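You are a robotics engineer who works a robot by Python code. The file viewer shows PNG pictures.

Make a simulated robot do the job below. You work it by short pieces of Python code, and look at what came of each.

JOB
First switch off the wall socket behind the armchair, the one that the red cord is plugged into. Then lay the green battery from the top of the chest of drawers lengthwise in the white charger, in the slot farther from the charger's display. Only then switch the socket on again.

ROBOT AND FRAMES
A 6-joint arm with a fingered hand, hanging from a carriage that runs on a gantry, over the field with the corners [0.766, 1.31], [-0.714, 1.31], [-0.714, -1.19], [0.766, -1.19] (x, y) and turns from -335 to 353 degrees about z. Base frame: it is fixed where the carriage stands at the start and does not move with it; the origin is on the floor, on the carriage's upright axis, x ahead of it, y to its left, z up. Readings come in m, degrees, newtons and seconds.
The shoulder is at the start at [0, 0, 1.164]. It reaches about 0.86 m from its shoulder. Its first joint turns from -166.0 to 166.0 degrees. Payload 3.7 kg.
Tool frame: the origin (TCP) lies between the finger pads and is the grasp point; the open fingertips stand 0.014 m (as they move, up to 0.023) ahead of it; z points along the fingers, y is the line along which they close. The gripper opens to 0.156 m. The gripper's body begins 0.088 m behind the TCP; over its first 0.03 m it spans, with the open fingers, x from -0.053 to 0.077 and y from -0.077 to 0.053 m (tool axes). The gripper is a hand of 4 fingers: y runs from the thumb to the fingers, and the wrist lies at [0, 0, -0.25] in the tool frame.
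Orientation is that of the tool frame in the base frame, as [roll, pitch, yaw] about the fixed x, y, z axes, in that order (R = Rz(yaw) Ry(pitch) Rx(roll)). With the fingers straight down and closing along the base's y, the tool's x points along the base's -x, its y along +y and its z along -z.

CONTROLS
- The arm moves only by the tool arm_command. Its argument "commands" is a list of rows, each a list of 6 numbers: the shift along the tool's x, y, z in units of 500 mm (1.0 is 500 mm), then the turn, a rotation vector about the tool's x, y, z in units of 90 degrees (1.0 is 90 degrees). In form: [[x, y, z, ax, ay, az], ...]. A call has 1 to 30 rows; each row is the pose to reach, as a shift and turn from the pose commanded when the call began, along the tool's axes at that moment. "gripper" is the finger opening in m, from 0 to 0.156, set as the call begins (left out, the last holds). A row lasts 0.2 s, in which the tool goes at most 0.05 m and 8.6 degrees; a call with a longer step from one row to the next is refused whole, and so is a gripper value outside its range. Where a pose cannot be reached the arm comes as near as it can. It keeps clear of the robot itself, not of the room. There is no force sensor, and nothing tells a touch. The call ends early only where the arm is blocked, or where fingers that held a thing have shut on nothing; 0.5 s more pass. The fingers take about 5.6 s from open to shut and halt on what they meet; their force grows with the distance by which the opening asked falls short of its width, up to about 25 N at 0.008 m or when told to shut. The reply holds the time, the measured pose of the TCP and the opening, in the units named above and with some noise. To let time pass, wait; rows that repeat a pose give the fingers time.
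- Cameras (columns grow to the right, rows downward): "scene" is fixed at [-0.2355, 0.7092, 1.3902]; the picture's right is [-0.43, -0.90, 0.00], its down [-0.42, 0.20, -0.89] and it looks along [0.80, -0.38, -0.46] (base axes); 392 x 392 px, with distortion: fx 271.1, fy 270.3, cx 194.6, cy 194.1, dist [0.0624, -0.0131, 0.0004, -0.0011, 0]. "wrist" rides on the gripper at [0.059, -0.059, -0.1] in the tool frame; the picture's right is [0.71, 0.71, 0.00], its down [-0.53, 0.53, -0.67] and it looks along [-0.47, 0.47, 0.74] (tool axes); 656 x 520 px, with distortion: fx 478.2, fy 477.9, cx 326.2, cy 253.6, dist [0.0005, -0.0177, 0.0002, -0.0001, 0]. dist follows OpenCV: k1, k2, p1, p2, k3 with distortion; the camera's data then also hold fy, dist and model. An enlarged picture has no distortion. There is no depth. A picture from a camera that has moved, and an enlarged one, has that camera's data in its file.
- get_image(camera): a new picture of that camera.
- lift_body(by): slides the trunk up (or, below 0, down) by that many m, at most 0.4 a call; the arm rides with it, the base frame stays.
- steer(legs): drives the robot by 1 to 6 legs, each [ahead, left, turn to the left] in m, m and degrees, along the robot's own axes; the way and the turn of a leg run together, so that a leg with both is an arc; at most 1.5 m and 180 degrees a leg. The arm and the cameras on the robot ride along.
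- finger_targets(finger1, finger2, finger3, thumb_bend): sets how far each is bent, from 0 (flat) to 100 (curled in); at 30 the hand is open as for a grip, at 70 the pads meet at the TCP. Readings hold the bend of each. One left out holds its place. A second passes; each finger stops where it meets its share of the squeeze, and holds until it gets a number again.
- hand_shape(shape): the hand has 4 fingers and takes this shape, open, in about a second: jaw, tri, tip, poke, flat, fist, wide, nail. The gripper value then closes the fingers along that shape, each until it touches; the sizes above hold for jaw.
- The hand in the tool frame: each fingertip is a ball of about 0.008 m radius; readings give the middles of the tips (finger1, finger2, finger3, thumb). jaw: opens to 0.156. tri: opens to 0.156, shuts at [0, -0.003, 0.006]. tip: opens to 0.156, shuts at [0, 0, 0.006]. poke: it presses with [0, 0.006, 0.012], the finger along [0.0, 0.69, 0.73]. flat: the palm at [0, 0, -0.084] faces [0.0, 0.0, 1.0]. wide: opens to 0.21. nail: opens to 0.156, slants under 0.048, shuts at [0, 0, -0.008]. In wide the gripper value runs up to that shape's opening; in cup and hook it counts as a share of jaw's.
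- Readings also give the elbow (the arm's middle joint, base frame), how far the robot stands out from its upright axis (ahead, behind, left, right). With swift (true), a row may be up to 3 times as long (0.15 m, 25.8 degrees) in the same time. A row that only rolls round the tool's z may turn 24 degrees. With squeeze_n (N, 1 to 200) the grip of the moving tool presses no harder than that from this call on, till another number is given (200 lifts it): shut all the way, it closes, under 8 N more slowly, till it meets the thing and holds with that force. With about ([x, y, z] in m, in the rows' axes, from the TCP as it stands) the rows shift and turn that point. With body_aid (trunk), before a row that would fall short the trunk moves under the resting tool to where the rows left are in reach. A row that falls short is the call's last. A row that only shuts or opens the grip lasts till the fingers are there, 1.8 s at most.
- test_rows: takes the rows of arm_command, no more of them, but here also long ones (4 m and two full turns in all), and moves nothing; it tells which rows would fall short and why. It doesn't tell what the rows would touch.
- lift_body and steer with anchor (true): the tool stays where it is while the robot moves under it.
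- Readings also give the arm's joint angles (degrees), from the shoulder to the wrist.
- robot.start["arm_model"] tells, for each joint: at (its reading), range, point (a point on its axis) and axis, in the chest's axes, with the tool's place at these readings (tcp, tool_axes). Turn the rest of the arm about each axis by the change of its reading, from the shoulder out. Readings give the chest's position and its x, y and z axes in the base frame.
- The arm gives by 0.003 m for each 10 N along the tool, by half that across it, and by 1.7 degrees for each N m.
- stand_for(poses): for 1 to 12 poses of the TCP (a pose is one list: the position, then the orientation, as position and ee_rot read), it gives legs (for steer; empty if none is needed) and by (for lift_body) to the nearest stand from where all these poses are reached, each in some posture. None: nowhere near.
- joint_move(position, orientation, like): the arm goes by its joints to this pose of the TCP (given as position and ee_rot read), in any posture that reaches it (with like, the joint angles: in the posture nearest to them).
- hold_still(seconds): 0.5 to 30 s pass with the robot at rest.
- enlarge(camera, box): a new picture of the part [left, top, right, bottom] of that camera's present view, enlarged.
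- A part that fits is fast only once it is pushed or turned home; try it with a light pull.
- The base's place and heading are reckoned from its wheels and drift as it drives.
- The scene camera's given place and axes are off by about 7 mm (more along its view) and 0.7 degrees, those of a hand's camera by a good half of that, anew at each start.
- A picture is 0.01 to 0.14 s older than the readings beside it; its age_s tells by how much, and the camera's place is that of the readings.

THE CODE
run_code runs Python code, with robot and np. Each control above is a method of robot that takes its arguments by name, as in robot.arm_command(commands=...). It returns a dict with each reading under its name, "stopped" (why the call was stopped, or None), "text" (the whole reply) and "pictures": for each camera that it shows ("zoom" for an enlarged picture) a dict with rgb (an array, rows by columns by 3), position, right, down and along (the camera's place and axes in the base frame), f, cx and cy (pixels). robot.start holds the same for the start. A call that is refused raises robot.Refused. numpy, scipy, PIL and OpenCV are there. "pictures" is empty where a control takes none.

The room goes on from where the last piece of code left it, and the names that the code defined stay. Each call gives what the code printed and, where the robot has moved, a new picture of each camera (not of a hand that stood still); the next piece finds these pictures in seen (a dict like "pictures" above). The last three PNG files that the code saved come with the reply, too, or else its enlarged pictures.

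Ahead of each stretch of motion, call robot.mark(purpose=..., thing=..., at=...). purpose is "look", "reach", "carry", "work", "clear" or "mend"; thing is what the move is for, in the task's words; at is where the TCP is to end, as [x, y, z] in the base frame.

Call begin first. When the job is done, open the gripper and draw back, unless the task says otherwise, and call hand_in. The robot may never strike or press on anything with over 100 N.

Request:
begin()

```text
The code runs in /workdir/runs/start0.
clock: 0.0
position: [0.2963, -0.27, 0.5662]
ee_rot: [-180.0, 0.0, 179.9]
grip_width: 0.1559
shape: jaw
bend: [30.0, 30.0, 30.0, 30.0]
fingertips: [[0.0862, 0.0003, 0.0065], [-0.0001, 0.0861, 0.0055], [-0.0858, -0.0002, 0.0063], [-0.0002, -0.0865, 0.0061]]
joint angles: [45.8, 18.1, 0.0, 71.9, -19.2, -90.0, -116.6]
elbow: [0.096, -0.1006, 0.8519]
trunk travel left (down, up): [-0.23, 0.449]
robot x, y, heading: [-0.0033, -0.0014, -0.0]
stands out: [0.391, 0.094, 0.094, 0.365]
chest position: [0.0004, -0.0006, 1.1632]
chest axes: [[1.0, 0.0, 0.0], [0.0, 1.0, 0.0], [0.0, 0.0, 1.0]]
at 0 s; pictures: scene, wrist
```

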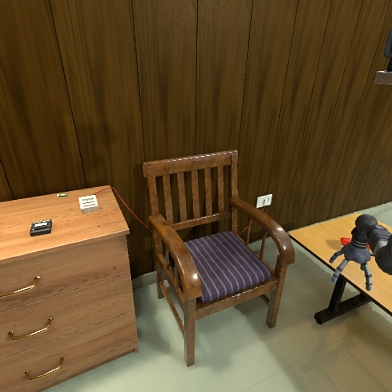

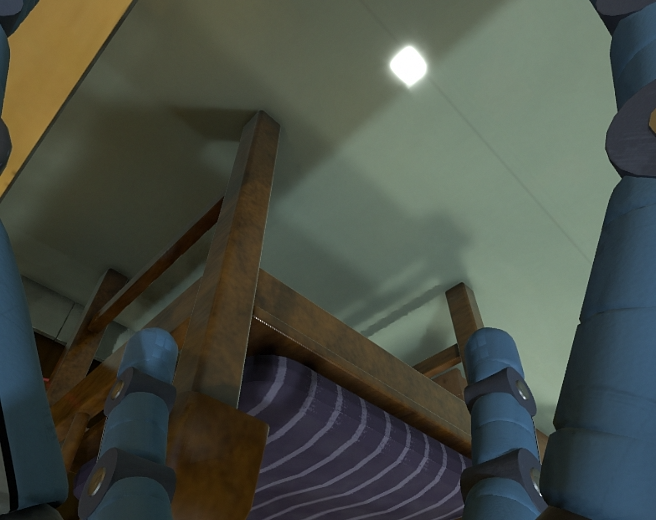

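```python
print(robot.start.keys())
print(robot.start['arm_model'])
print(robot.start['text'])
for k,v in robot.start['pictures'].items():
    print(k,{a:b for a,b in v.items() if a!='rgb'})
from PIL import Image
z1=robot.enlarge(camera='scene',box=[230,170,300,240])
z2=robot.enlarge(camera='scene',box=[20,170,120,270])
z3=robot.enlarge(camera='scene',box=[100,130,310,340])
print(z1['text'])
print({a:b for a,b in z1['pictures']['zoom'].items() if a!='rgb'}, z1['pictures']['zoom']['rgb'].shape)
```

```text
dict_keys(['stopped', 'text', 'clock', 'position', 'ee_rot', 'grip_width', 'shape', 'bend', 'fingertips', 'joint angles', 'elbow', 'trunk travel left (down, up)', 'robot x, y, heading', 'stands out', 'chest position', 'chest axes', 'pictures', 'arm_model'])
{'at': [45.84, 18.11, 0.0, 71.89, -19.19, -90.0, -116.64], 'range': [[-164.0, 164.0], [-66.0, 124.0], [0.0, 0.0], [2.0, 147.0], [-84.0, 84.0], [-115.0, 115.0], [-172.0, 172.0]], 'point': [[0.0, 0.0, 0.0984], [0.0, 0.0, 0.0], [0.022, -0.0227, -0.0968], [0.0968, -0.0996, -0.3117], [0.2308, -0.2377, -0.3468], [0.2962, -0.2705, -0.3468], [0.2962, -0.2705, -0.4168]], 'axis': [[0.0, 0.0, -1.0], [-0.7173, -0.6967, 0.0], [0.0, 0.0, 0.0], [-0.7173, -0.6967, 0.0], [0.0, 0.0, -1.0], [-0.4484, -0.8938, 0.0], [0.0, 0.0, -1.0]], 'slides': [False, False, False, False, False, False, False], 'tcp': [0.2962, -0.2705, -0.5971], 'tool_axes': [[-1.0, 0.0001, 0.0], [0.0001, 1.0, 0.0], [0.0, 0.0, -1.0]]}
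clock: 0.0
position: [0.2963, -0.27, 0.5662]
ee_rot: [-180.0, 0.0, 179.9]
grip_width: 0.1559
shape: jaw
bend: [30.0, 30.0, 30.0, 30.0]
fingertips: [[0.0862, 0.0003, 0.0065], [-0.0001, 0.0861, 0.0055], [-0.0858, -0.0002, 0.0063], [-0.0002, -0.0865, 0.0061]]
joint angles: [45.8, 18.1, 0.0, 71.9, -19.2, -90.0, -116.6]
elbow: [0.096, -0.1006, 0.8519]
trunk travel left (down, up): [-0.23, 0.449]
robot x, y, heading: [-0.0033, -0.0014, -0.0]
stands out: [0.391, 0.094, 0.094, 0.365]
chest position: [0.0004, -0.0006, 1.1632]
chest axes: [[1.0, 0.0, 0.0], [0.0, 1.0, 0.0], [0.0, 0.0, 1.0]]
scene {'position': array([-0.2355,  0.7092,  1.3902]), 'right': array([-0.4323, -0.9018,  0.    ]), 'down': array([-0.419 ,  0.2008, -0.8855]), 'along': array([ 0.7985, -0.3828, -0.4646]), 'f': 271.1, 'cx': 194.6, 'cy': 194.1, 'fy': 270.3, 'dist': array([ 0.0624, -0.0131,  0.0004, -0.0011,  0.    ]), 'model': 'radial', 'age_s': 0.095}
wrist {'position': array([ 0.2372, -0.3295,  0.6659]), 'right': array([-7.077e-01,  7.066e-01, -1.000e-04]), 'down': array([0.5256, 0.5266, 0.6681]), 'along': array([ 0.4721,  0.4727, -0.744 ]), 'f': 478.2, 'cx': 326.2, 'cy': 253.6, 'fy': 477.9, 'dist': array([ 0.0005, -0.0177,  0.0002, -0.0001,  0.    ]), 'model': 'radial', 'age_s': 0.111}
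5.60 times; it has an f, cx and cy of its own
{'position': array([-0.2355,  0.7092,  1.3902]), 'right': array([-0.4323, -0.9018,  0.    ]), 'down': array([-0.419 ,  0.2008, -0.8855]), 'along': array([ 0.7985, -0.3828, -0.4646]), 'f': 1517.6, 'cx': -195.6, 'cy': 135.0, 'age_s': 0.095} (392, 392, 3)
at 0 s; pictures: 002_zoom.png, 003_zoom.png, 004_zoom.png
```

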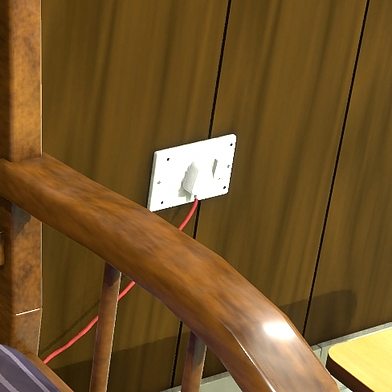

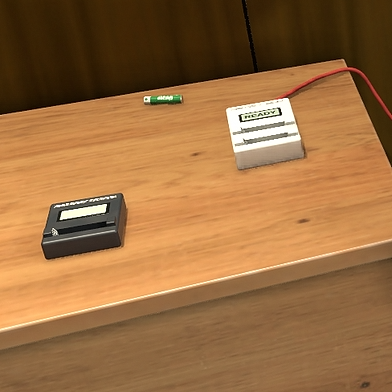

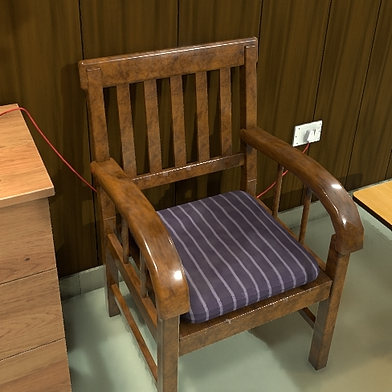

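```python
import cv2
from scipy.spatial.transform import Rotation as Rot
def save(p,name,s=2):
    im=Image.fromarray(p['rgb'] if isinstance(p,dict) else p)
    im=im.resize((int(im.width*s),int(im.height*s)),Image.LANCZOS); im.save(name)
def zoom(cam,box,name=None,s=2):
    z=robot.enlarge(camera=cam,box=box)['pictures']['zoom']
    if name: save(z,name,s)
    return z
def ray(p,u,v):
    fy=p.get('fy',p['f'])
    if 'dist' in p and p['dist'] is not None:
        K=np.array([[p['f'],0,p['cx']],[0,fy,p['cy']],[0,0,1]])
        x,y=cv2.undistortPoints(np.array([[[u,v]]],float),K,np.array(p['dist'],float))[0,0]
    else:
        x,y=(u-p['cx'])/p['f'],(v-p['cy'])/fy
    d=np.array(p['along'])+x*np.array(p['right'])+y*np.array(p['down'])
    return np.array(p['position'],float),d/np.linalg.norm(d)
def hit(p,u,v,ax,val):
    o,d=ray(p,u,v); return o+d*(val-o[ax])/d[ax]
def proj(p,X):
    d=np.array(X,float)-p['position']; z=d@p['along']; x=d@p['right']/z; y=d@p['down']/z
    if 'dist' in p and p['dist'] is not None:
        k1,k2,p1,p2,k3=p['dist']; r2=x*x+y*y; c=1+k1*r2+k2*r2*r2+k3*r2**3
        x,y=x*c+2*p1*x*y+p2*(r2+2*x*x), y*c+p1*(r2+2*y*y)+2*p2*x*y
    return np.array([p['cx']+p['f']*x,p['cy']+p.get('fy',p['f'])*y])
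def tri(obs):
    A=np.zeros((3,3));b=np.zeros(3)
    rs=[ray(*o) for o in obs]
    for o,d in rs:
        M=np.eye(3)-np.outer(d,d);A+=M;b+=M@o
    X=np.linalg.solve(A,b)
    return X,[np.linalg.norm(np.cross(X-o,d)) for o,d in rs]
np.set_printoptions(precision=4,suppress=True)
S0=robot.start['pictures']['scene'];W0=robot.start['pictures']['wrist']
zs=zoom('scene',[248,185,280,217],'a.png')
zc=zoom('scene',[50,175,110,235],'b.png')
save(S0,'c.png',3)
```

```text
at 0 s; pictures: a.png, b.png, c.png
```

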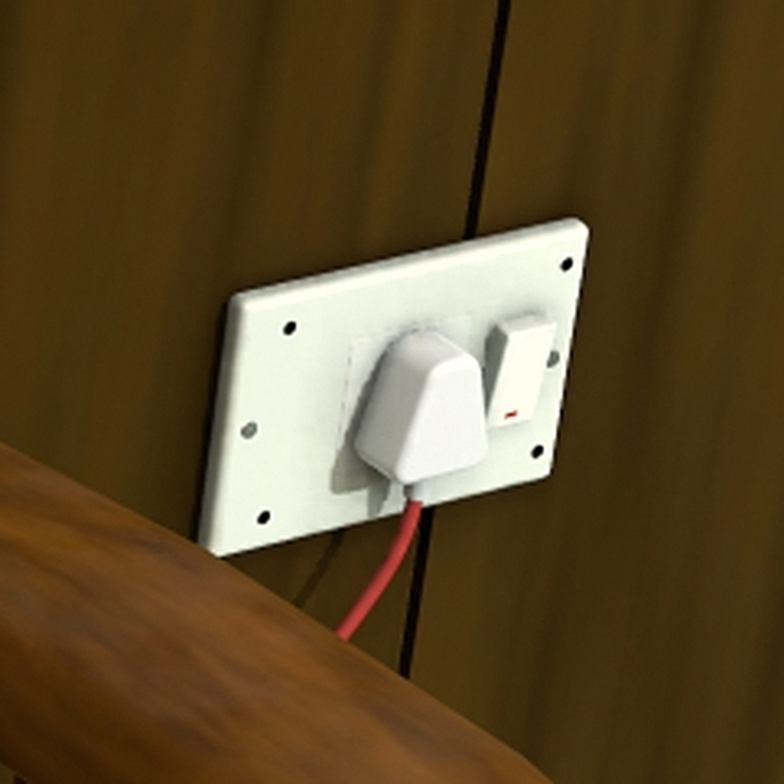

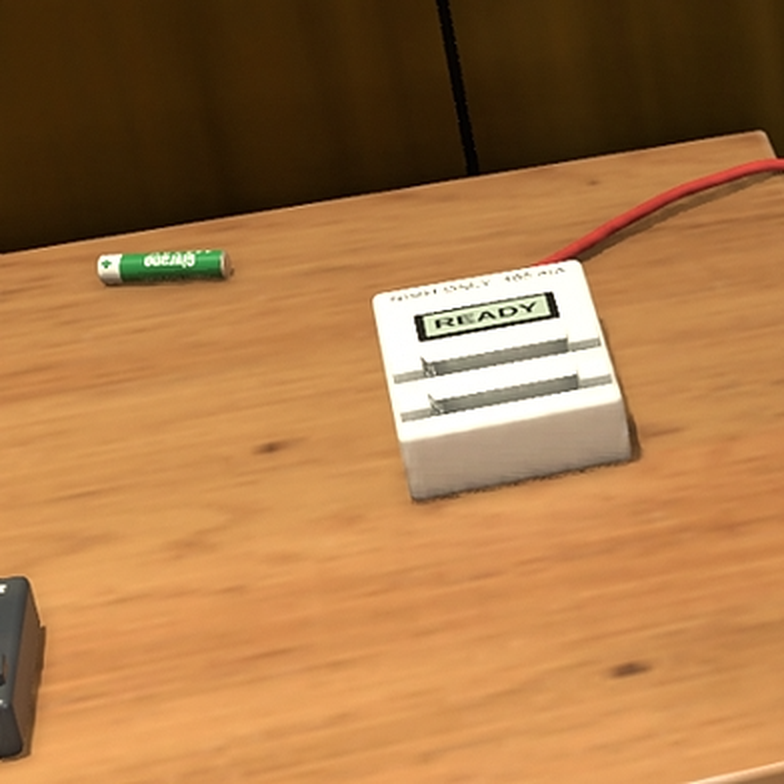

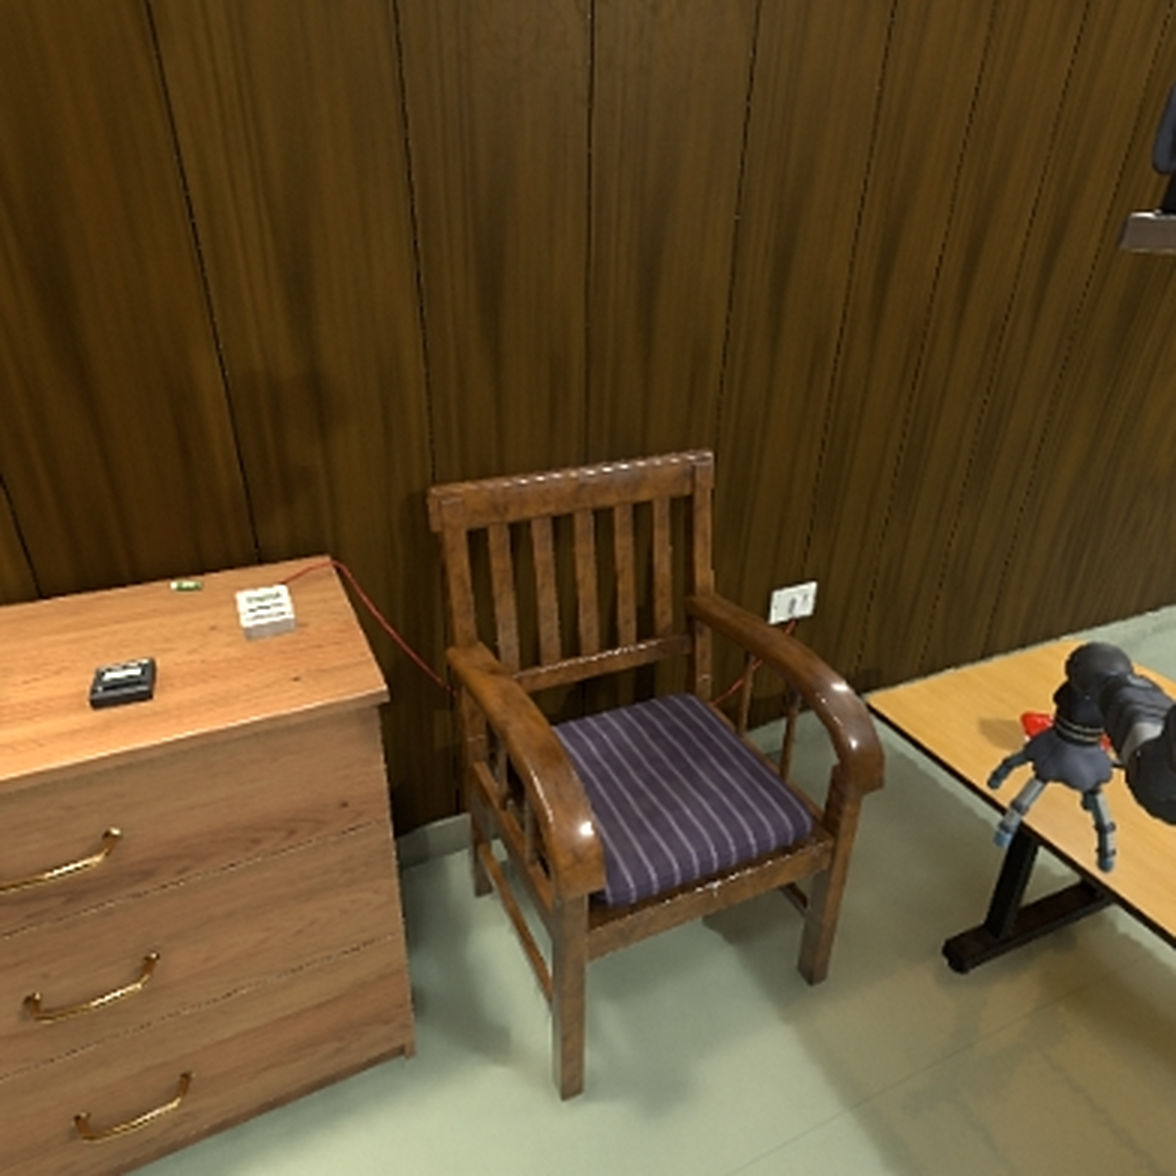

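```python
def s3(u,v): return ((u+.5)/3-.5,(v+.5)/3-.5)
for n,(u,v) in dict(wall1=(402,868),wall2=(468,846),chFL=(565,1099),chFR=(814,985),chBL=(478,896),chest=(413,1057),tabfoot=(960,973)).items():
    print(n,hit(S0,*s3(u,v),2,0))
print(hit(W0,262,110,2,0),hit(W0,463,283,2,0),hit(W0,110,268,2,0))
z=zoom('scene',[230,130,392,292],'a.png',2.5)
z=zoom('scene',[290,0,392,102],'b.png',2)
z=zoom('scene',[0,130,160,290],'c.png',2.5)
```

```text
wall1 [1.1133 0.5062 0.    ]
wall2 [1.1107 0.3567 0.    ]
chFL [0.5152 0.3848 0.    ]
chFR [ 0.5018 -0.1216 -0.    ]
chBL [0.968  0.3816 0.    ]
chest [0.6931 0.5917 0.    ]
tabfoot [ 0.4069 -0.3891  0.    ]
[ 0.5256 -0.1748  0.    ] [0.5232 0.3405 0.    ] [ 0.9806 -0.1741  0.    ]
at 0 s; pictures: a.png, b.png, c.png
```

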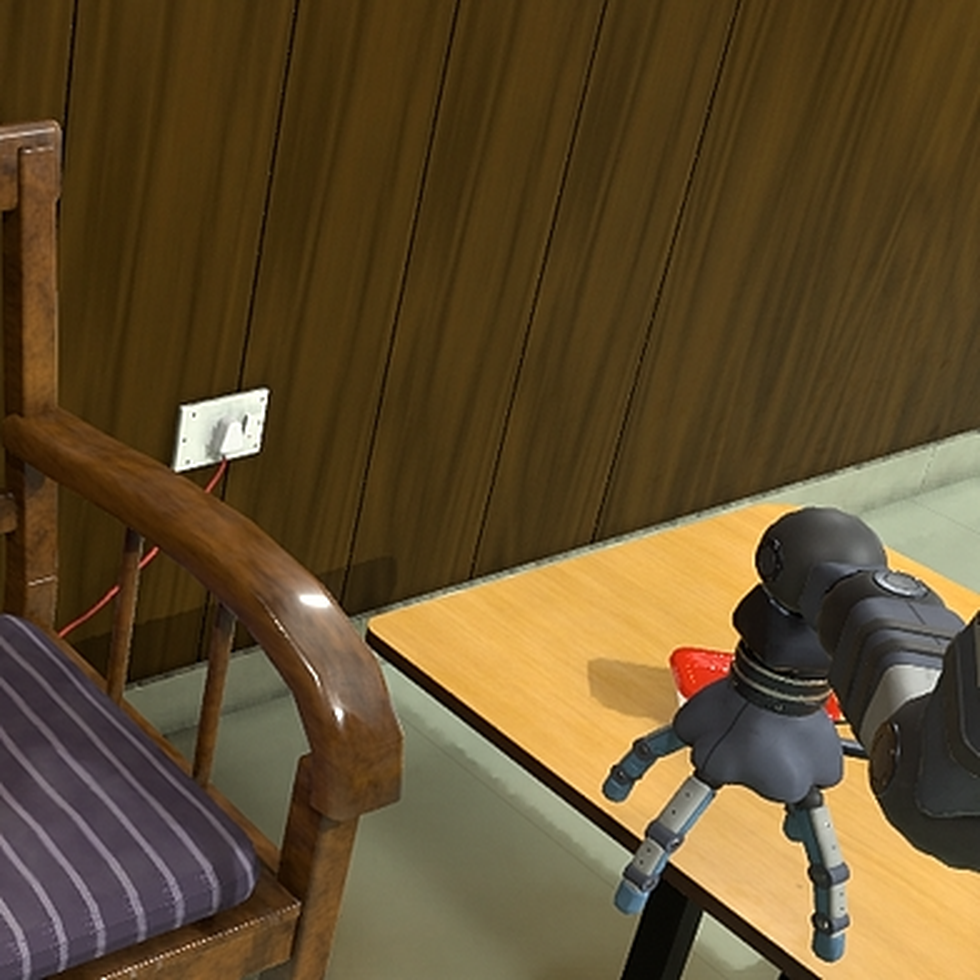

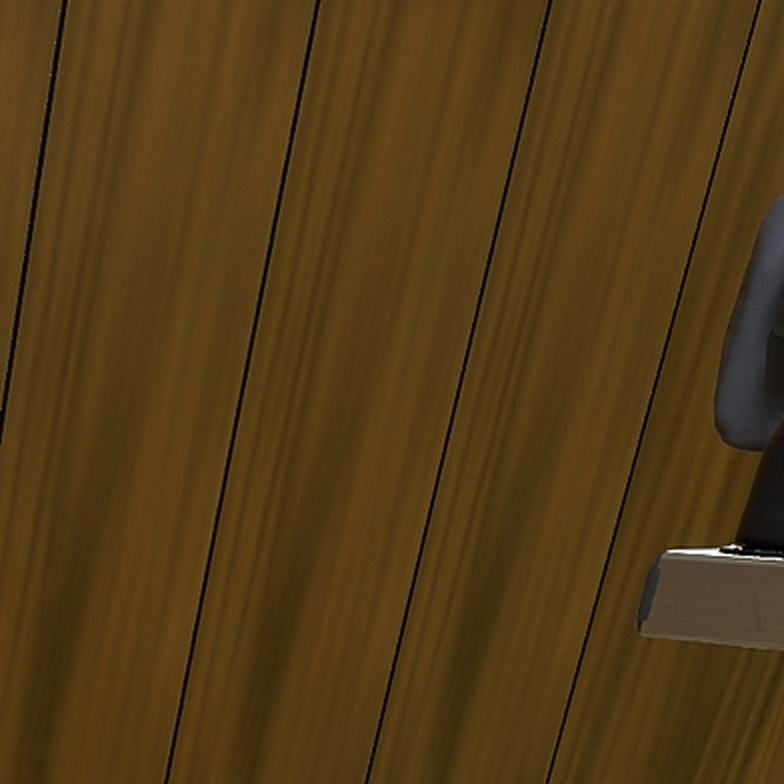

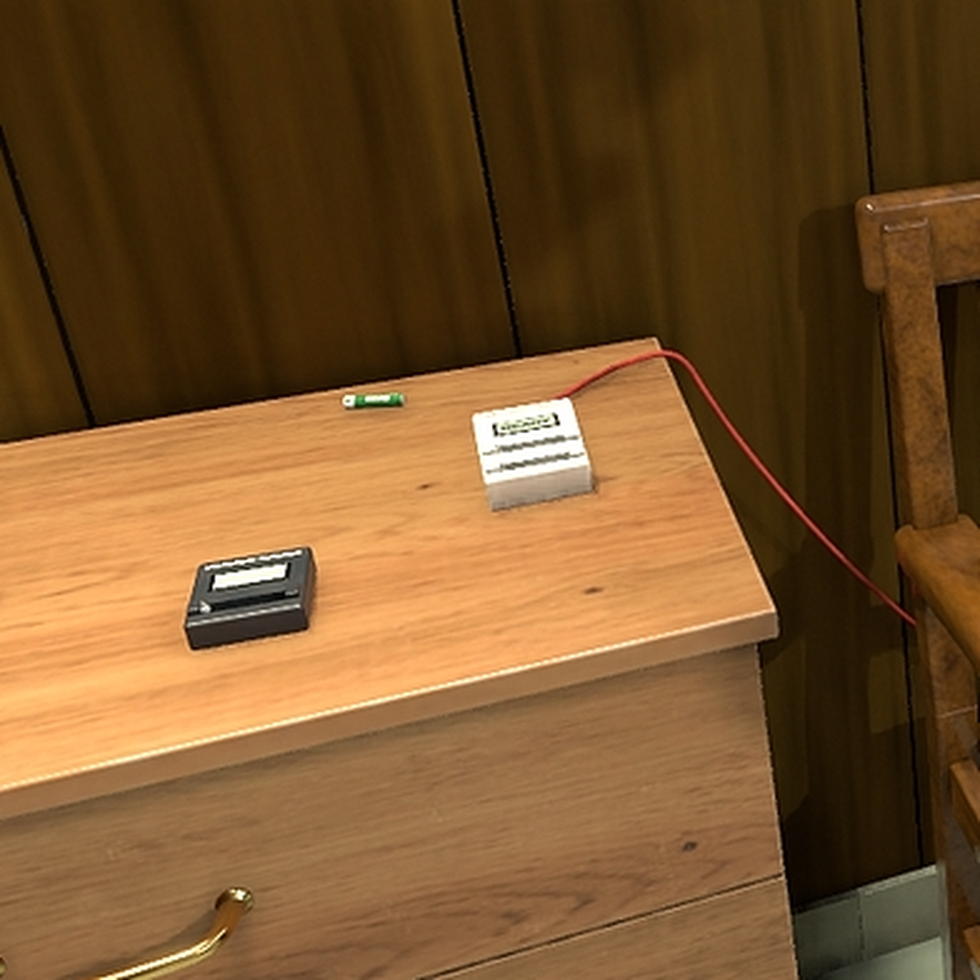

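```python
def sN(u,v,s=2): return ((u+.5)/s-.5,(v+.5)/s-.5)
for X in (1.10,1.12):
  for n,(u,v) in dict(tl=(240,298),tr=(590,226),bl=(213,556),br=(550,472),rtop=(530,323),rbot=(510,424)).items():
    print(X,n,hit(zs,*sN(u,v),0,X))
print('chest top front corner', hit(S0,*s3(387,687),0,0.675), hit(S0,*s3(387,687),1,0.58))
for Z in (0.78,0.8,0.82):
    print(Z,'back corner',hit(S0,*s3(328,556),2,Z),hit(S0,*s3(387,687),2,Z))
    print(' batt',hit(zc,*sN(100,269),2,Z+.005),hit(zc,*sN(228,264),2,Z+.005))
    print(' charger',hit(zc,*sN(414,501),2,Z),hit(zc,*sN(633,460),2,Z))
print('chair top',hit(S0,*s3(712,452),0,1.0),hit(S0,*s3(430,487),0,1.0))
print('arm',hit(S0,*s3(712,592),0,.96),hit(S0,*s3(884,785),0,.49))
for Z in (.4,.45,.5):
    print('table',hit(S0,*s3(866,695),2,Z),hit(S0,*s3(1176,940),2,Z),hit(S0,*s3(1075,640),2,Z),hit(W0,133,0,2,Z),hit(W0,0,198,2,Z))
```

```text
1.1 tl [ 1.1    -0.4268  0.476 ]
1.1 tr [ 1.1    -0.5559  0.4703]
1.1 bl [ 1.1    -0.4286  0.3888]
1.1 br [ 1.1    -0.5546  0.3862]
1.1 rtop [ 1.1    -0.5381  0.4416]
1.1 rbot [ 1.1    -0.536   0.4075]
1.12 tl [ 1.12   -0.4438  0.4623]
1.12 tr [ 1.12   -0.5749  0.4565]
1.12 bl [ 1.12   -0.4456  0.3738]
1.12 br [ 1.12   -0.5736  0.3711]
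1.12 rtop [ 1.12   -0.5568  0.4274]
1.12 rbot [ 1.12   -0.5547  0.3927]
chest top front corner [0.675  0.5601 0.7717] [0.5535 0.58   0.8542]
0.78 back corner [1.0946 0.5594 0.78  ] [0.6628 0.5621 0.78  ]
 batt [1.0694 0.797  0.785 ] [1.0536 0.7549 0.785 ]
 charger [0.8602 0.7111 0.78  ] [0.8562 0.6428 0.78  ]
0.8 back corner [1.051  0.5643 0.8   ] [0.6334 0.5669 0.8   ]
 batt [1.0263 0.7941 0.805 ] [1.011  0.7534 0.805 ]
 charger [0.8243 0.711  0.8   ] [0.8204 0.645  0.8   ]
0.82 back corner [1.0074 0.5692 0.82  ] [0.6039 0.5717 0.82  ]
 batt [0.9832 0.7912 0.825 ] [0.9684 0.7519 0.825 ]
 charger [0.7884 0.7109 0.82  ] [0.7846 0.6472 0.82  ]
chair top [ 1.     -0.1508  0.8928] [1.     0.3963 0.9123]
arm [ 0.96   -0.1491  0.61  ] [ 0.49   -0.1831  0.47  ]
table [ 0.7669 -0.4151  0.4   ] [ 0.1374 -0.388   0.4   ] [ 0.7336 -0.9926  0.4   ] [ 0.353  -0.3523  0.4   ] [ 0.5268 -0.353   0.4   ]
table [ 0.7163 -0.3584  0.45  ] [ 0.1185 -0.3326  0.45  ] [ 0.6846 -0.9067  0.45  ] [ 0.3312 -0.348   0.45  ] [ 0.4723 -0.3486  0.45  ]
table [ 0.6657 -0.3016  0.5   ] [ 0.0997 -0.2772  0.5   ] [ 0.6357 -0.8207  0.5   ] [ 0.3095 -0.3437  0.5   ] [ 0.4179 -0.3442  0.5   ]
at 0 s; pictures: none, as the robot has not moved
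```

```python
from scipy.optimize import least_squares
from scipy.spatial.transform import Slerp
AM=robot.start['arm_model']
def fk(q,pts=False):
    R=np.eye(3);t=np.zeros(3);P=[]
    for i in range(7):
        a=np.array(AM['axis'][i],float);p=np.array(AM['point'][i],float)
        P.append(R@p+t)
        if np.linalg.norm(a)<.5: continue
        Ri=Rot.from_rotvec(a/np.linalg.norm(a)*np.radians(q[i]-AM['at'][i])).as_matrix()
        t=t+R@(p-Ri@p);R=R@Ri
    T=R@np.array(AM['tcp'])+t; Rt=R@np.array(AM['tool_axes']).T
    return (T,Rt,P) if pts else (T,Rt)
IDX=[0,1,3,4,5,6]
def ik(p,R,chest,q0):
    lo=np.array(AM['range'])[IDX,0];hi=np.array(AM['range'])[IDX,1]
    def f(x):
        q=np.zeros(7);q[IDX]=x;T,Rt=fk(q)
        return np.r_[T+chest-p,0.3*Rot.from_matrix(Rt@R.T).as_rotvec()]
    s=least_squares(f,np.clip(np.array(q0,float)[IDX],lo+.01,hi-.01),bounds=(lo,hi))
    q=np.zeros(7);q[IDX]=s.x
    return q,np.linalg.norm(s.fun)
def RofE(e): return Rot.from_euler('xyz',e,degrees=True).as_matrix()
def EofR(R): return Rot.from_matrix(R).as_euler('xyz',degrees=True)
def Rz(d): return Rot.from_euler('z',d,degrees=True).as_matrix()
def Ry(d): return Rot.from_euler('y',d,degrees=True).as_matrix()
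def Rx(d): return Rot.from_euler('x',d,degrees=True).as_matrix()
RD=np.array([[0,1,0],[1,0,0],[0,0,-1.]]).T  # down, tool y = +x
Rpoke=Ry(-46.6)@RD
print(Rpoke, Rpoke@[0,.69,.73])
for ch in ([.6,-.3,1.164],[.74,-.4,1.164],[.74,-.5,1.164],[.6,-.3,1.0],[.6,-.4,1.0],[.65,-.35,1.05],[.6,-.54,1.0]):
    for p in ([1.1,-.545,.41],[1.0,-.545,.45],[.95,-.545,.6]):
        q,e=ik(np.array(p),Rpoke,np.array(ch),AM['at']);print(ch,p,q.round(0),round(e,4))
print(robot.stand_for(poses=[[1.1,-.545,.41,*EofR(Rpoke)],[1.0,-.545,.45,*EofR(Rpoke)]])['text'])
for Z in (.48,.52,.56): print(hit(S0,*s3(1022,715),2,Z),hit(S0,*s3(1110,745),2,Z))
```

```text
[[ 0.      0.6871  0.7266]
 [ 1.      0.      0.    ]
 [ 0.      0.7266 -0.6871]] [ 1.0045  0.     -0.0002]
[0.6, -0.3, 1.164] [1.1, -0.545, 0.41] [ 37.  29.   0.  13. -20.  -3. -27.] 0.0971
[0.6, -0.3, 1.164] [1.0, -0.545, 0.45] [ 53.  25.   0.  13. -33.  -5. -39.] 0.0321
[0.6, -0.3, 1.164] [0.95, -0.545, 0.6] [ 68.   6.   0.  78. -63. -41.  -7.] 0.0
[0.74, -0.4, 1.164] [1.1, -0.545, 0.41] [ 46.  16.   0.  14. -30.   5. -39.] 0.0232
[0.74, -0.4, 1.164] [1.0, -0.545, 0.45] [ 82.  -2.   0.  44. -51. -22. -53.] 0.0
[0.74, -0.4, 1.164] [0.95, -0.545, 0.6] [ 97. -17.   0.  98. -84. -45. -16.] 0.0321
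[0.74, -0.5, 1.164] [1.1, -0.545, 0.41] [ 20.  11.   0.  14. -15.  19. -19.] 0.0031
[0.74, -0.5, 1.164] [1.0, -0.545, 0.45] [ 62. -17.   0.  59. -41. -12. -42.] 0.0
[0.74, -0.5, 1.164] [0.95, -0.545, 0.6] [100. -33.   0. 108. -84. -47. -21.] 0.0333
[0.6, -0.3, 1.0] [1.1, -0.545, 0.41] [ 43.  25.   0.  43. -34. -26. -17.] 0.0
[0.6, -0.3, 1.0] [1.0, -0.545, 0.45] [ 59.  10.   0.  77. -56. -42.  -4.] 0.0
[0.6, -0.3, 1.0] [0.95, -0.545, 0.6] [  39.   13.    0.  118.   84. -115. -113.] 0.0141
[0.6, -0.4, 1.0] [1.1, -0.545, 0.41] [ 30.  12.   0.  65. -25. -32.  -8.] 0.0
[0.6, -0.4, 1.0] [1.0, -0.545, 0.45] [ 45.  -4.   0.  93. -45. -43.  -0.] 0.0
[0.6, -0.4, 1.0] [0.95, -0.545, 0.6] [  22.    2.    0.  133.   84. -105.  -99.] 0.0065
[0.65, -0.35, 1.05] [1.1, -0.545, 0.41] [ 43.  15.   0.  48. -32. -21. -20.] 0.0
[0.65, -0.35, 1.05] [1.0, -0.545, 0.45] [ 62.  -1.   0.  78. -53. -36. -14.] 0.0
[0.65, -0.35, 1.05] [0.95, -0.545, 0.6] [ 72.  -6.   0. 116. -84. -47.  22.] 0.04
[0.6, -0.54, 1.0] [1.1, -0.545, 0.41] [  1.   5.   0.  75.  -1. -33.  -0.] 0.0
[0.6, -0.54, 1.0] [1.0, -0.545, 0.45] [  2. -14.   0. 103.  -2. -42.  -0.] 0.0
[0.6, -0.54, 1.0] [0.95, -0.545, 0.6] [-12. -18.   0. 140.  33. -74. -24.] 0.0
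legs: [[0.675, -0.375, 0.0]]
by: -0.2
[ 0.52   -0.5343  0.48  ] [ 0.3989 -0.5956  0.48  ]
[ 0.4868 -0.4797  0.52  ] [ 0.3711 -0.5383  0.52  ]
[ 0.4536 -0.425   0.56  ] [ 0.3432 -0.4809  0.56  ]
at 0 s; pictures: scene, wrist
```

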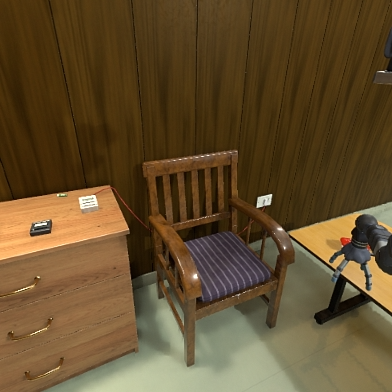

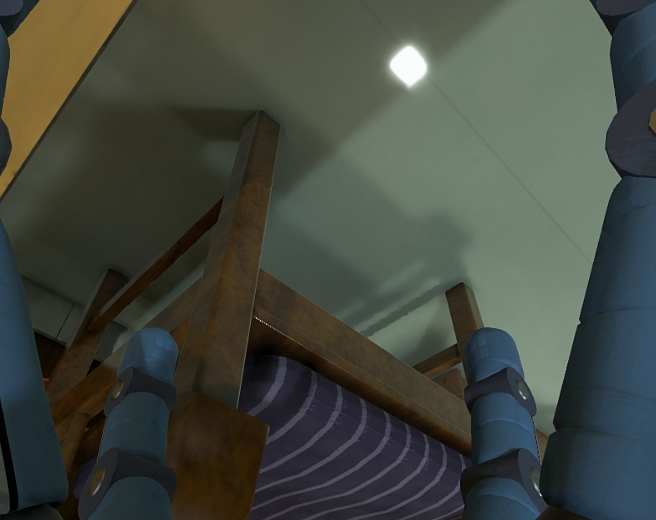

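```python
ST={'r':robot.start}
def upd(r,show=True):
    ST['r']=r
    if show: print({k:r.get(k) for k in ('stopped','clock','position','ee_rot','grip_width','bend','joint angles','robot x, y, heading','chest position')})
    return r
def cur():
    r=ST['r'];return np.array(r['position'],float),RofE(r['ee_rot'])
def mkrows(poses,p0,R0):
    return [[*(R0.T@(p-p0)/.5),*(Rot.from_matrix(R0.T@R).as_rotvec(degrees=True)/90)] for p,R in poses]
def line(p0,R0,p1,R1,step=.04,ang=7.5,ease=True):
    a=np.degrees(Rot.from_matrix(R0.T@R1).magnitude());d=np.linalg.norm(p1-p0)
    n=max(1,int(np.ceil(max(d/step,a/ang))))
    if ease and n>=3:
        w=np.r_[.5,np.ones(n-1),.5]
    else: w=np.ones(n)
    s=np.cumsum(w)/w.sum(); s[-1]=1
    sl=Slerp([0,1],Rot.from_matrix([R0,R1]))
    return [(p0+(p1-p0)*t,sl(t).as_matrix()) for t in s]
def plan(wps,step=.04,ang=7.5,start=None):
    p0,R0=start or cur();P=[];p,R=p0,R0
    for w in wps:
        p1=np.array(w[0],float);R1=R if w[1] is None else w[1]
        P+=line(p,R,p1,R1,w[2] if len(w)>2 else step,ang,ease=len(wps)==1);p,R=p1,R1
    return [[float(x) for x in r] for r in mkrows(P,p0,R0)],P
def chk(P):
    q=ST['r']['joint angles'];ch=np.array(ST['r']['chest position'])
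    for p,R in P:
        q,e=ik(p,R,ch,q);print(p,q.round(0),round(e,4))
rows,P=plan([([.40,-.14,.69],Rpoke)])
chk(P);print(robot.test_rows(commands=rows)['text'])
robot.mark(purpose='reach',thing='wall socket switch',at=[.40,-.14,.69])
r=upd(robot.hand_shape(shape='poke'));print(r['fingertips'])
r=upd(robot.arm_command(commands=rows));print(r['text'])
```

```text
[ 0.3    -0.2654  0.5706] [ 51.  22.   0.  66. -54. -88. -84.] 0.0
[ 0.3074 -0.2561  0.5795] [ 53.  25.   0.  63. -73. -84. -62.] 0.0
[ 0.3148 -0.2468  0.5883] [ 54.  27.   0.  62. -83. -81. -47.] 0.0
[ 0.3222 -0.2375  0.5972] [ 55.  26.   0.  63. -84. -77. -40.] 0.0068
[ 0.3296 -0.2282  0.606 ] [ 55.  25.   0.  64. -84. -74. -34.] 0.0139
[ 0.337  -0.2189  0.6148] [ 55.  23.   0.  68. -84. -70. -27.] 0.0197
[ 0.3444 -0.2096  0.6237] [ 55.  21.   0.  72. -84. -67. -21.] 0.0235
[ 0.3519 -0.2004  0.6325] [ 55.  18.   0.  78. -84. -64. -13.] 0.0248
[ 0.3593 -0.1911  0.6414] [ 55.  15.   0.  83. -84. -61.  -6.] 0.0234
[ 0.3667 -0.1818  0.6502] [ 55.  12.   0.  89. -84. -58.   2.] 0.0193
[ 0.3741 -0.1725  0.659 ] [ 55.  10.   0.  95. -84. -57.  10.] 0.0128
[ 0.3815 -0.1632  0.6679] [ 54.   8.   0. 100. -84. -55.  18.] 0.0043
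[ 0.3889 -0.1539  0.6767] [ 53.   5.   0. 104. -80. -54.  23.] 0.0
[ 0.3963 -0.1446  0.6856] [ 50.   1.   0. 108. -71. -54.  24.] 0.0
[ 0.4  -0.14  0.69] [ 48.  -1.   0. 110. -66. -54.  24.] 0.0
would fall short: row 4, 5, 6, 7, 8, 9, 10, 11, 12, 13, 14, 15 (row 4: joint 4 at its end (1 is at the shoulder); short by 0.011 m and 5.0 degrees; another posture of the arm reaches the last pose; with body_aid the robot looks for a place from which the rows are in reach)
fingertips at the last pose, as now bent (base frame): [[0.404, -0.054, 0.686], [0.463, -0.14, 0.749], [0.404, -0.226, 0.686], [0.345, -0.14, 0.624]]
{'stopped': None, 'clock': 1.6, 'position': [0.2963, -0.27, 0.5662], 'ee_rot': [-180.0, 0.0, 179.9], 'grip_width': 0.0001, 'bend': [77.0, 76.0, 77.0, 92.0], 'joint angles': [45.8, 18.1, 0.0, 71.9, -19.2, -90.0, -116.6], 'robot x, y, heading': [-0.0033, -0.0014, -0.0], 'chest position': [0.0004, -0.0006, 1.1632]}
[[0.0213, 0.0005, -0.0301], [-0.0007, 0.0228, -0.0295], [-0.0214, 0.0003, -0.031], [-0.0003, 0.0024, 0.0053]]
{'stopped': None, 'clock': 2.9, 'position': [0.3172, -0.2444, 0.5917], 'ee_rot': [171.3, 6.4, 161.9], 'grip_width': 0.0001, 'bend': [77.0, 76.0, 76.0, 89.0], 'joint angles': [54.8, 26.8, 0.0, 61.9, -83.6, -79.3, -43.9], 'robot x, y, heading': [-0.0033, -0.0014, -0.0], 'chest position': [-0.0005, -0.0002, 1.1645]}
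clock: 2.9
position: [0.3172, -0.2444, 0.5917]
ee_rot: [171.3, 6.4, 161.9]
grip_width: 0.0001
shape: poke
bend: [77.0, 76.0, 76.0, 89.0]
fingertips: [[0.0227, -0.0001, -0.0321], [0.0, 0.023, -0.0315], [-0.0231, -0.0004, -0.0322], [-0.0001, 0.0002, 0.0056]]
joint angles: [54.8, 26.8, 0.0, 61.9, -83.6, -79.3, -43.9]
elbow: [0.1073, -0.1521, 0.8803]
out of reach, approached as far as the arm can: row 4 (row 4: joint 4 at its end (1 is at the shoulder); short by 0.01 m and 4.0 degrees)
joints allow a turn about the tool's z of: [210.0, -120.0]
trunk travel left (down, up): [-0.23, 0.449]
robot x, y, heading: [-0.0033, -0.0014, -0.0]
stands out: [0.393, 0.094, 0.094, 0.356]
chest position: [-0.0005, -0.0002, 1.1645]
chest axes: [[1.0, 0.0, 0.0], [0.0, 1.0, -0.0002], [0.0, 0.0002, 1.0]]
at 3 s; pictures: scene, wrist
```

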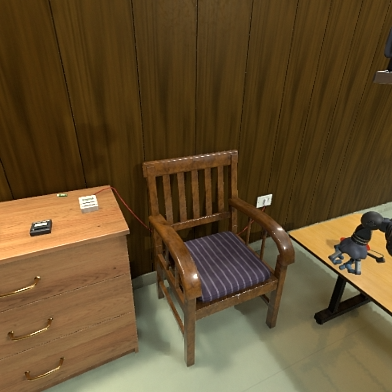

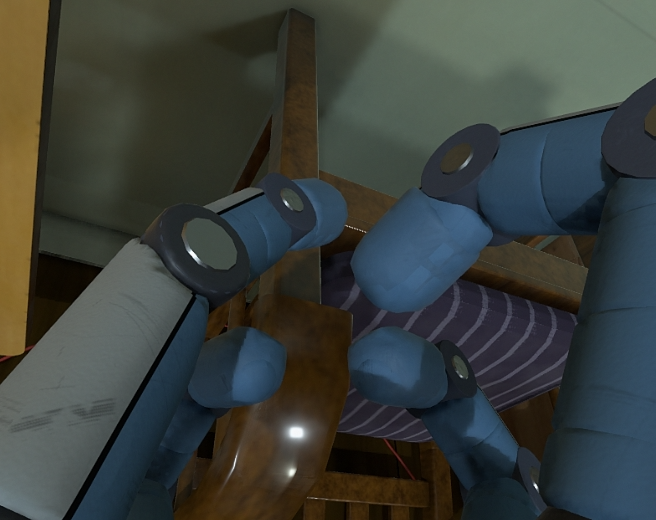

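```python
def jpath(q1,step=.04,ang=7.5):
    q0=np.array(ST['r']['joint angles']);q1=np.array(q1);ch=np.array(ST['r']['chest position'])
    for n in range(3,30):
        w=np.r_[.5,np.ones(n-1),.5];s=np.r_[0,np.cumsum(w)/w.sum()]
        F=[fk(q0+(q1-q0)*t) for t in s]
        if all(np.linalg.norm(a[0]-b[0])<=step and np.degrees(Rot.from_matrix(a[1].T@b[1]).magnitude())<=ang for a,b in zip(F,F[1:])): break
    P=[(T+ch,Rot.from_matrix(R).as_matrix()) for T,R in F[1:]]
    return [[float(x) for x in r] for r in mkrows(P,*cur())],P
def run(rows,**kw):
    t=robot.test_rows(commands=rows)['text']
    if 'would fall short: row' in t: print('NOT RUN',t); raise RuntimeError('short')
    r=upd(robot.arm_command(commands=rows,**kw))
    for l in r['text'].split('\n'):
        if not any(l.startswith(k) for k in ('clock','position','ee_rot','grip_w','shape','bend','joint','elbow','trunk','robot x','stands','chest')): print(l)
    return r
q1,e=ik(np.array([.41,-.11,.68]),Rpoke,np.array(ST['r']['chest position']),[48,-1,0,110,-66,-54,24]);print(q1,e)
rows,P=jpath(q1);chk(P);print(robot.test_rows(commands=rows)['text'])
```

```text
[ 38.5831  -4.599    0.     109.7889 -50.9026 -54.2832  16.2493] 1.6504518805920013e-13
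[ 0.3247 -0.2387  0.5908] [ 54.  25.   0.  64. -82. -78. -41.] 0.0
[ 0.3379 -0.2257  0.5902] [ 53.  23.   0.  68. -79. -76. -36.] 0.0
[ 0.3502 -0.2127  0.5914] [ 51.  20.   0.  73. -76. -74. -30.] 0.0
[ 0.3617 -0.1998  0.5944] [ 50.  17.   0.  77. -73. -71. -25.] 0.0
[ 0.3721 -0.1871  0.5994] [ 48.  14.   0.  81. -70. -69. -19.] 0.0
[ 0.3815 -0.1745  0.6063] [ 47.  11.   0.  86. -67. -67. -14.] 0.0
[ 0.3897 -0.162   0.6152] [ 45.   8.   0.  90. -64. -65.  -8.] 0.0
[ 0.3966 -0.1499  0.6261] [ 44.   5.   0.  95. -61. -62.  -3.] 0.0
[ 0.4022 -0.138   0.639 ] [ 42.   3.   0.  99. -58. -60.   3.] 0.0
[ 0.4065 -0.1265  0.6539] [ 41.  -0.   0. 103. -55. -58.   8.] 0.0
[ 0.4092 -0.1154  0.6708] [ 39.  -3.   0. 108. -52. -55.  14.] 0.0
[ 0.41 -0.11  0.68] [ 39.  -5.   0. 110. -51. -54.  16.] 0.0
every row is in reach
fingertips at the last pose, as now bent (base frame): [[0.388, -0.086, 0.7], [0.404, -0.109, 0.718], [0.388, -0.132, 0.7], [0.415, -0.109, 0.674]]
at 3 s; pictures: scene, wrist
```

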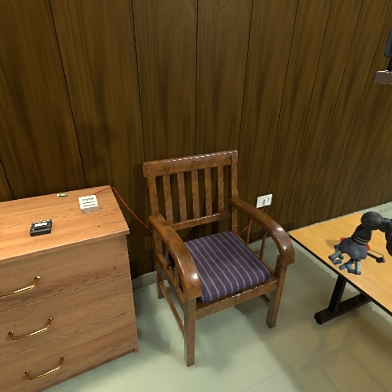

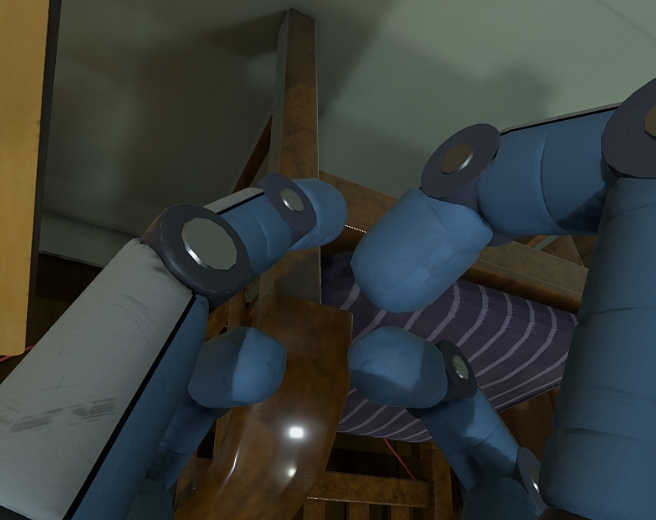

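```python
W1=seen['wrist'];p,R=cur()
def totool(pic,p,R):
    d=dict(pic);d['position']=R.T@(pic['position']-p)
    for k in ('right','down','along'): d[k]=R.T@pic[k]
    return d
WT=totool(W1,p,R);print({k:WT[k] for k in ('position','right','down','along')})
print('f1 distal',hit(WT,457,157,1,-.009),'f1 mid',hit(WT,668,118,1,-.010))
print('thumb distal',hit(WT,292,200,0,.009),'thumb mid',hit(WT,209,243,0,.010))
print('f2 distal',hit(WT,460,366,0,.009),'f2 mid',hit(WT,536,482,0,.010))
for t in ST['r']['fingertips']: print(t,proj(WT,t))
print('armrest',tri([(W1,351,313),(W0,268,424)]))
save(W1,'a.png',1.5)
```

```text
{'position': array([ 0.0581, -0.0598, -0.0991]), 'right': array([0.7077, 0.7067, 0.0004]), 'down': array([-0.526 ,  0.5272, -0.6673]), 'along': array([-0.4717,  0.472 ,  0.7448])}
f1 distal [ 0.0425 -0.009  -0.0192] f1 mid [ 0.0693 -0.01   -0.043 ]
thumb distal [ 0.009  -0.0214 -0.0123] thumb mid [ 0.01   -0.038  -0.0415]
f2 distal [ 0.009   0.0383 -0.0265] f2 mid [ 0.01    0.061  -0.0495]
[0.0227, -0.0001, -0.0321] [412.7902 280.6131]
[0.0, 0.023, -0.0315] [397.5023 372.5448]
[-0.0231, -0.0004, -0.0322] [262.5344 374.3981]
[-0.0001, 0.0002, 0.0056] [330.6854 226.2673]
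armrest (array([ 0.5097, -0.1197,  0.4813]), [np.float64(0.00019920292316170026), np.float64(0.00019920292316158794)])
at 3 s; pictures: a.png
```

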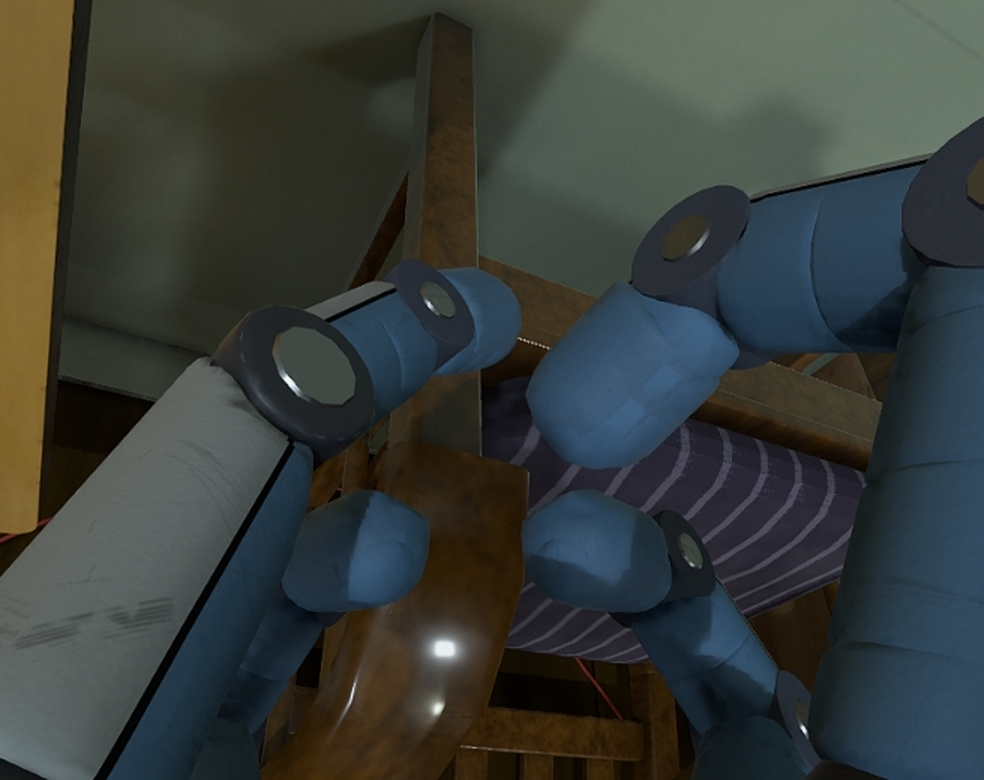

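```python
Rpoke=Rz(14)@Ry(-71)@RD
for n,c,rr in (('tip',[0,0,.0056],.008),('f1d',[.044,0,-.021],.01),('f2d',[0,.044,-.021],.01),('f3d',[-.044,0,-.021],.01),('f2m',[0,.069,-.044],.011),('f3m',[-.069,0,-.044],.011),('thd',[0,-.02,-.012],.01)):
    v=Rpoke@c;print(n,v,round(v[0]+rr,4))
for ch in ([.68,-.5,1.0],[.7,-.45,.98],[.68,-.5,.97],[.66,-.55,.98]):
    for p in ([1.105,-.545,.40],[1.04,-.555,.44],[.99,-.57,.49]):
        q,e=ik(np.array(p),Rpoke,np.array(ch),[20,0,0,70,-20,-10,0]);print(ch,p,q.round(0),round(e,4),[(x+ch).round(2) for x in fk(q,True)[2][3:6]])
```

```text
tip [ 0.0051  0.0013 -0.0018] 0.0131
f1d [-0.0299  0.0379  0.0068] -0.0199
f2d [-0.0054 -0.0013  0.0484] 0.0046
f3d [-0.0086 -0.0475  0.0068] 0.0014
f2m [-0.0186 -0.0046  0.0796] -0.0076
f3m [-0.0237 -0.077   0.0143] -0.0127
thd [-0.0173 -0.0043 -0.015 ] -0.0073
[0.68, -0.5, 1.0] [1.105, -0.545, 0.4] [ 43.   4.   0.  45. -53.   5. -34.] 0.0 [array([ 0.72, -0.54,  0.66]), array([ 0.81, -0.62,  0.51]), array([ 0.88, -0.6 ,  0.48])]
[0.68, -0.5, 1.0] [1.04, -0.555, 0.44] [ 64.  -8.   0.  69. -71. -11. -30.] 0.0 [array([ 0.67, -0.49,  0.66]), array([ 0.74, -0.62,  0.53]), array([ 0.81, -0.61,  0.52])]
[0.68, -0.5, 1.0] [0.99, -0.57, 0.49] [ 78. -14.   0.  87. -84. -19. -19.] 0.0227 [array([ 0.67, -0.45,  0.66]), array([ 0.71, -0.62,  0.57]), array([ 0.78, -0.61,  0.57])]
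[0.7, -0.45, 0.98] [1.105, -0.545, 0.4] [ 57.   5.   0.  48. -64.  -4. -35.] 0.0 [array([ 0.74, -0.5 ,  0.65]), array([ 0.81, -0.62,  0.5 ]), array([ 0.88, -0.6 ,  0.48])]
[0.7, -0.45, 0.98] [1.04, -0.555, 0.44] [ 77.  -3.   0.  68. -83. -18. -27.] 0.0 [array([ 0.7 , -0.46,  0.64]), array([ 0.74, -0.62,  0.53]), array([ 0.81, -0.61,  0.52])]
[0.7, -0.45, 0.98] [0.99, -0.57, 0.49] [ 80. -10.   0.  89. -84. -20. -14.] 0.0529 [array([ 0.7 , -0.42,  0.64]), array([ 0.73, -0.6 ,  0.57]), array([ 0.8 , -0.6 ,  0.56])]
[0.68, -0.5, 0.97] [1.105, -0.545, 0.4] [ 43.  -2.   0.  62. -52.  -1. -25.] 0.0 [array([ 0.7 , -0.52,  0.63]), array([ 0.81, -0.62,  0.5 ]), array([ 0.88, -0.6 ,  0.48])]
[0.68, -0.5, 0.97] [1.04, -0.555, 0.44] [ 65. -11.   0.  80. -73. -14. -21.] 0.0 [array([ 0.67, -0.47,  0.63]), array([ 0.74, -0.62,  0.53]), array([ 0.81, -0.61,  0.52])]
[0.68, -0.5, 0.97] [0.99, -0.57, 0.49] [ 76. -16.   0.  98. -84. -19. -10.] 0.0288 [array([ 0.66, -0.44,  0.63]), array([ 0.71, -0.62,  0.57]), array([ 0.78, -0.61,  0.57])]
[0.66, -0.55, 0.98] [1.105, -0.545, 0.4] [ 25.  -3.   0.  62. -37.   5. -19.] 0.0 [array([ 0.68, -0.56,  0.64]), array([ 0.81, -0.62,  0.51]), array([ 0.88, -0.6 ,  0.48])]
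[0.66, -0.55, 0.98] [1.04, -0.555, 0.44] [ 44. -15.   0.  83. -53.  -6. -19.] 0.0 [array([ 0.62, -0.51,  0.64]), array([ 0.74, -0.63,  0.54]), array([ 0.81, -0.61,  0.52])]
[0.66, -0.55, 0.98] [0.99, -0.57, 0.49] [ 72. -20.   0.  98. -82. -18. -13.] 0.0 [array([ 0.63, -0.47,  0.65]), array([ 0.69, -0.64,  0.57]), array([ 0.76, -0.63,  0.57])]
at 3 s; pictures: none, as the robot has not moved
```

```python
q1,e=ik(np.array([.37,.03,.71]),Rpoke,np.array(ST['r']['chest position']),[20,-20,0,110,-30,-10,0]);print(q1,e)
rows,P=jpath(q1,ang=8);chk(P);print(robot.test_rows(commands=rows)['text'])
ch=np.array([.63,-.595,.964])
for p in ([1.105,-.545,.39],[1.04,-.555,.44],[1.0,-.565,.51]):
    q,e=ik(np.array(p),Rpoke,ch,[20,0,0,70,-20,-10,0]);print(ch,p,q.round(0),round(e,4),[(x+ch).round(2) for x in fk(q,True)[2][3:6]])
print(hit(W1,26,352,2,.45),hit(W1,50,0,2,.45),tri([(W1,26,354),(S0,*s3(865,696))]))
```

```text
[ 32.1395 -24.3039   0.     110.9733 -45.3635 -16.6756  -2.5099] 1.564801797132114e-12
[ 0.3267 -0.2286  0.587 ] [ 54.  25.   0.  64. -82. -77. -42.] 0.0
[ 0.3429 -0.1961  0.5803] [ 52.  20.   0.  68. -79. -71. -39.] 0.0
[ 0.357  -0.1648  0.5771] [ 50.  16.   0.  72. -76. -66. -35.] 0.0
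[ 0.3688 -0.1352  0.5774] [ 48.  12.   0.  76. -72. -61. -32.] 0.0
[ 0.3783 -0.1073  0.5811] [ 46.   8.   0.  80. -69. -56. -28.] 0.0
[ 0.3854 -0.0814  0.5882] [ 44.   3.   0.  84. -66. -51. -25.] 0.0
[ 0.3899 -0.0576  0.5987] [ 43.  -1.   0.  88. -63. -45. -21.] 0.0
[ 0.392  -0.0361  0.6124] [ 41.  -5.   0.  93. -60. -40. -18.] 0.0
[ 0.3914 -0.0171  0.6291] [ 39.  -9.   0.  97. -57. -35. -15.] 0.0
[ 0.3884 -0.0005  0.6488] [ 37. -14.   0. 101. -53. -30. -11.] 0.0
[0.3828 0.0136 0.6713] [ 35. -18.   0. 105. -50. -25.  -8.] 0.0
[0.3749 0.0251 0.6965] [ 33. -22.   0. 109. -47. -19.  -4.] 0.0
[0.37 0.03 0.71] [ 32. -24.   0. 111. -45. -17.  -3.] 0.0
every row is in reach
fingertips at the last pose, as now bent (base frame): [[0.335, 0.046, 0.719], [0.349, 0.025, 0.741], [0.347, 0.001, 0.719], [0.376, 0.032, 0.706]]
[ 0.63  -0.595  0.964] [1.105, -0.545, 0.39] [  8.  -1.   0.  63. -21.   7. -10.] 0.0 [array([ 0.66, -0.6 ,  0.62]), array([ 0.81, -0.62,  0.5 ]), array([ 0.88, -0.6 ,  0.47])]
[ 0.63  -0.595  0.964] [1.04, -0.555, 0.44] [ 17. -16.   0.  89. -29.  -5.  -8.] 0.0 [array([ 0.57, -0.58,  0.63]), array([ 0.74, -0.63,  0.54]), array([ 0.81, -0.61,  0.52])]
[ 0.63  -0.595  0.964] [1.0, -0.565, 0.51] [ 32. -24.   0. 111. -46. -17.  -2.] 0.0 [array([ 0.54, -0.54,  0.64]), array([ 0.7 , -0.64,  0.59]), array([ 0.77, -0.62,  0.59])]
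[ 0.7635 -0.3529  0.45  ] [ 0.3732 -0.3522  0.45  ] (array([ 0.7029, -0.3423,  0.47  ]), [np.float64(0.007555754305408164), np.float64(0.007555754305408237)])
at 3 s; pictures: scene, wrist
```

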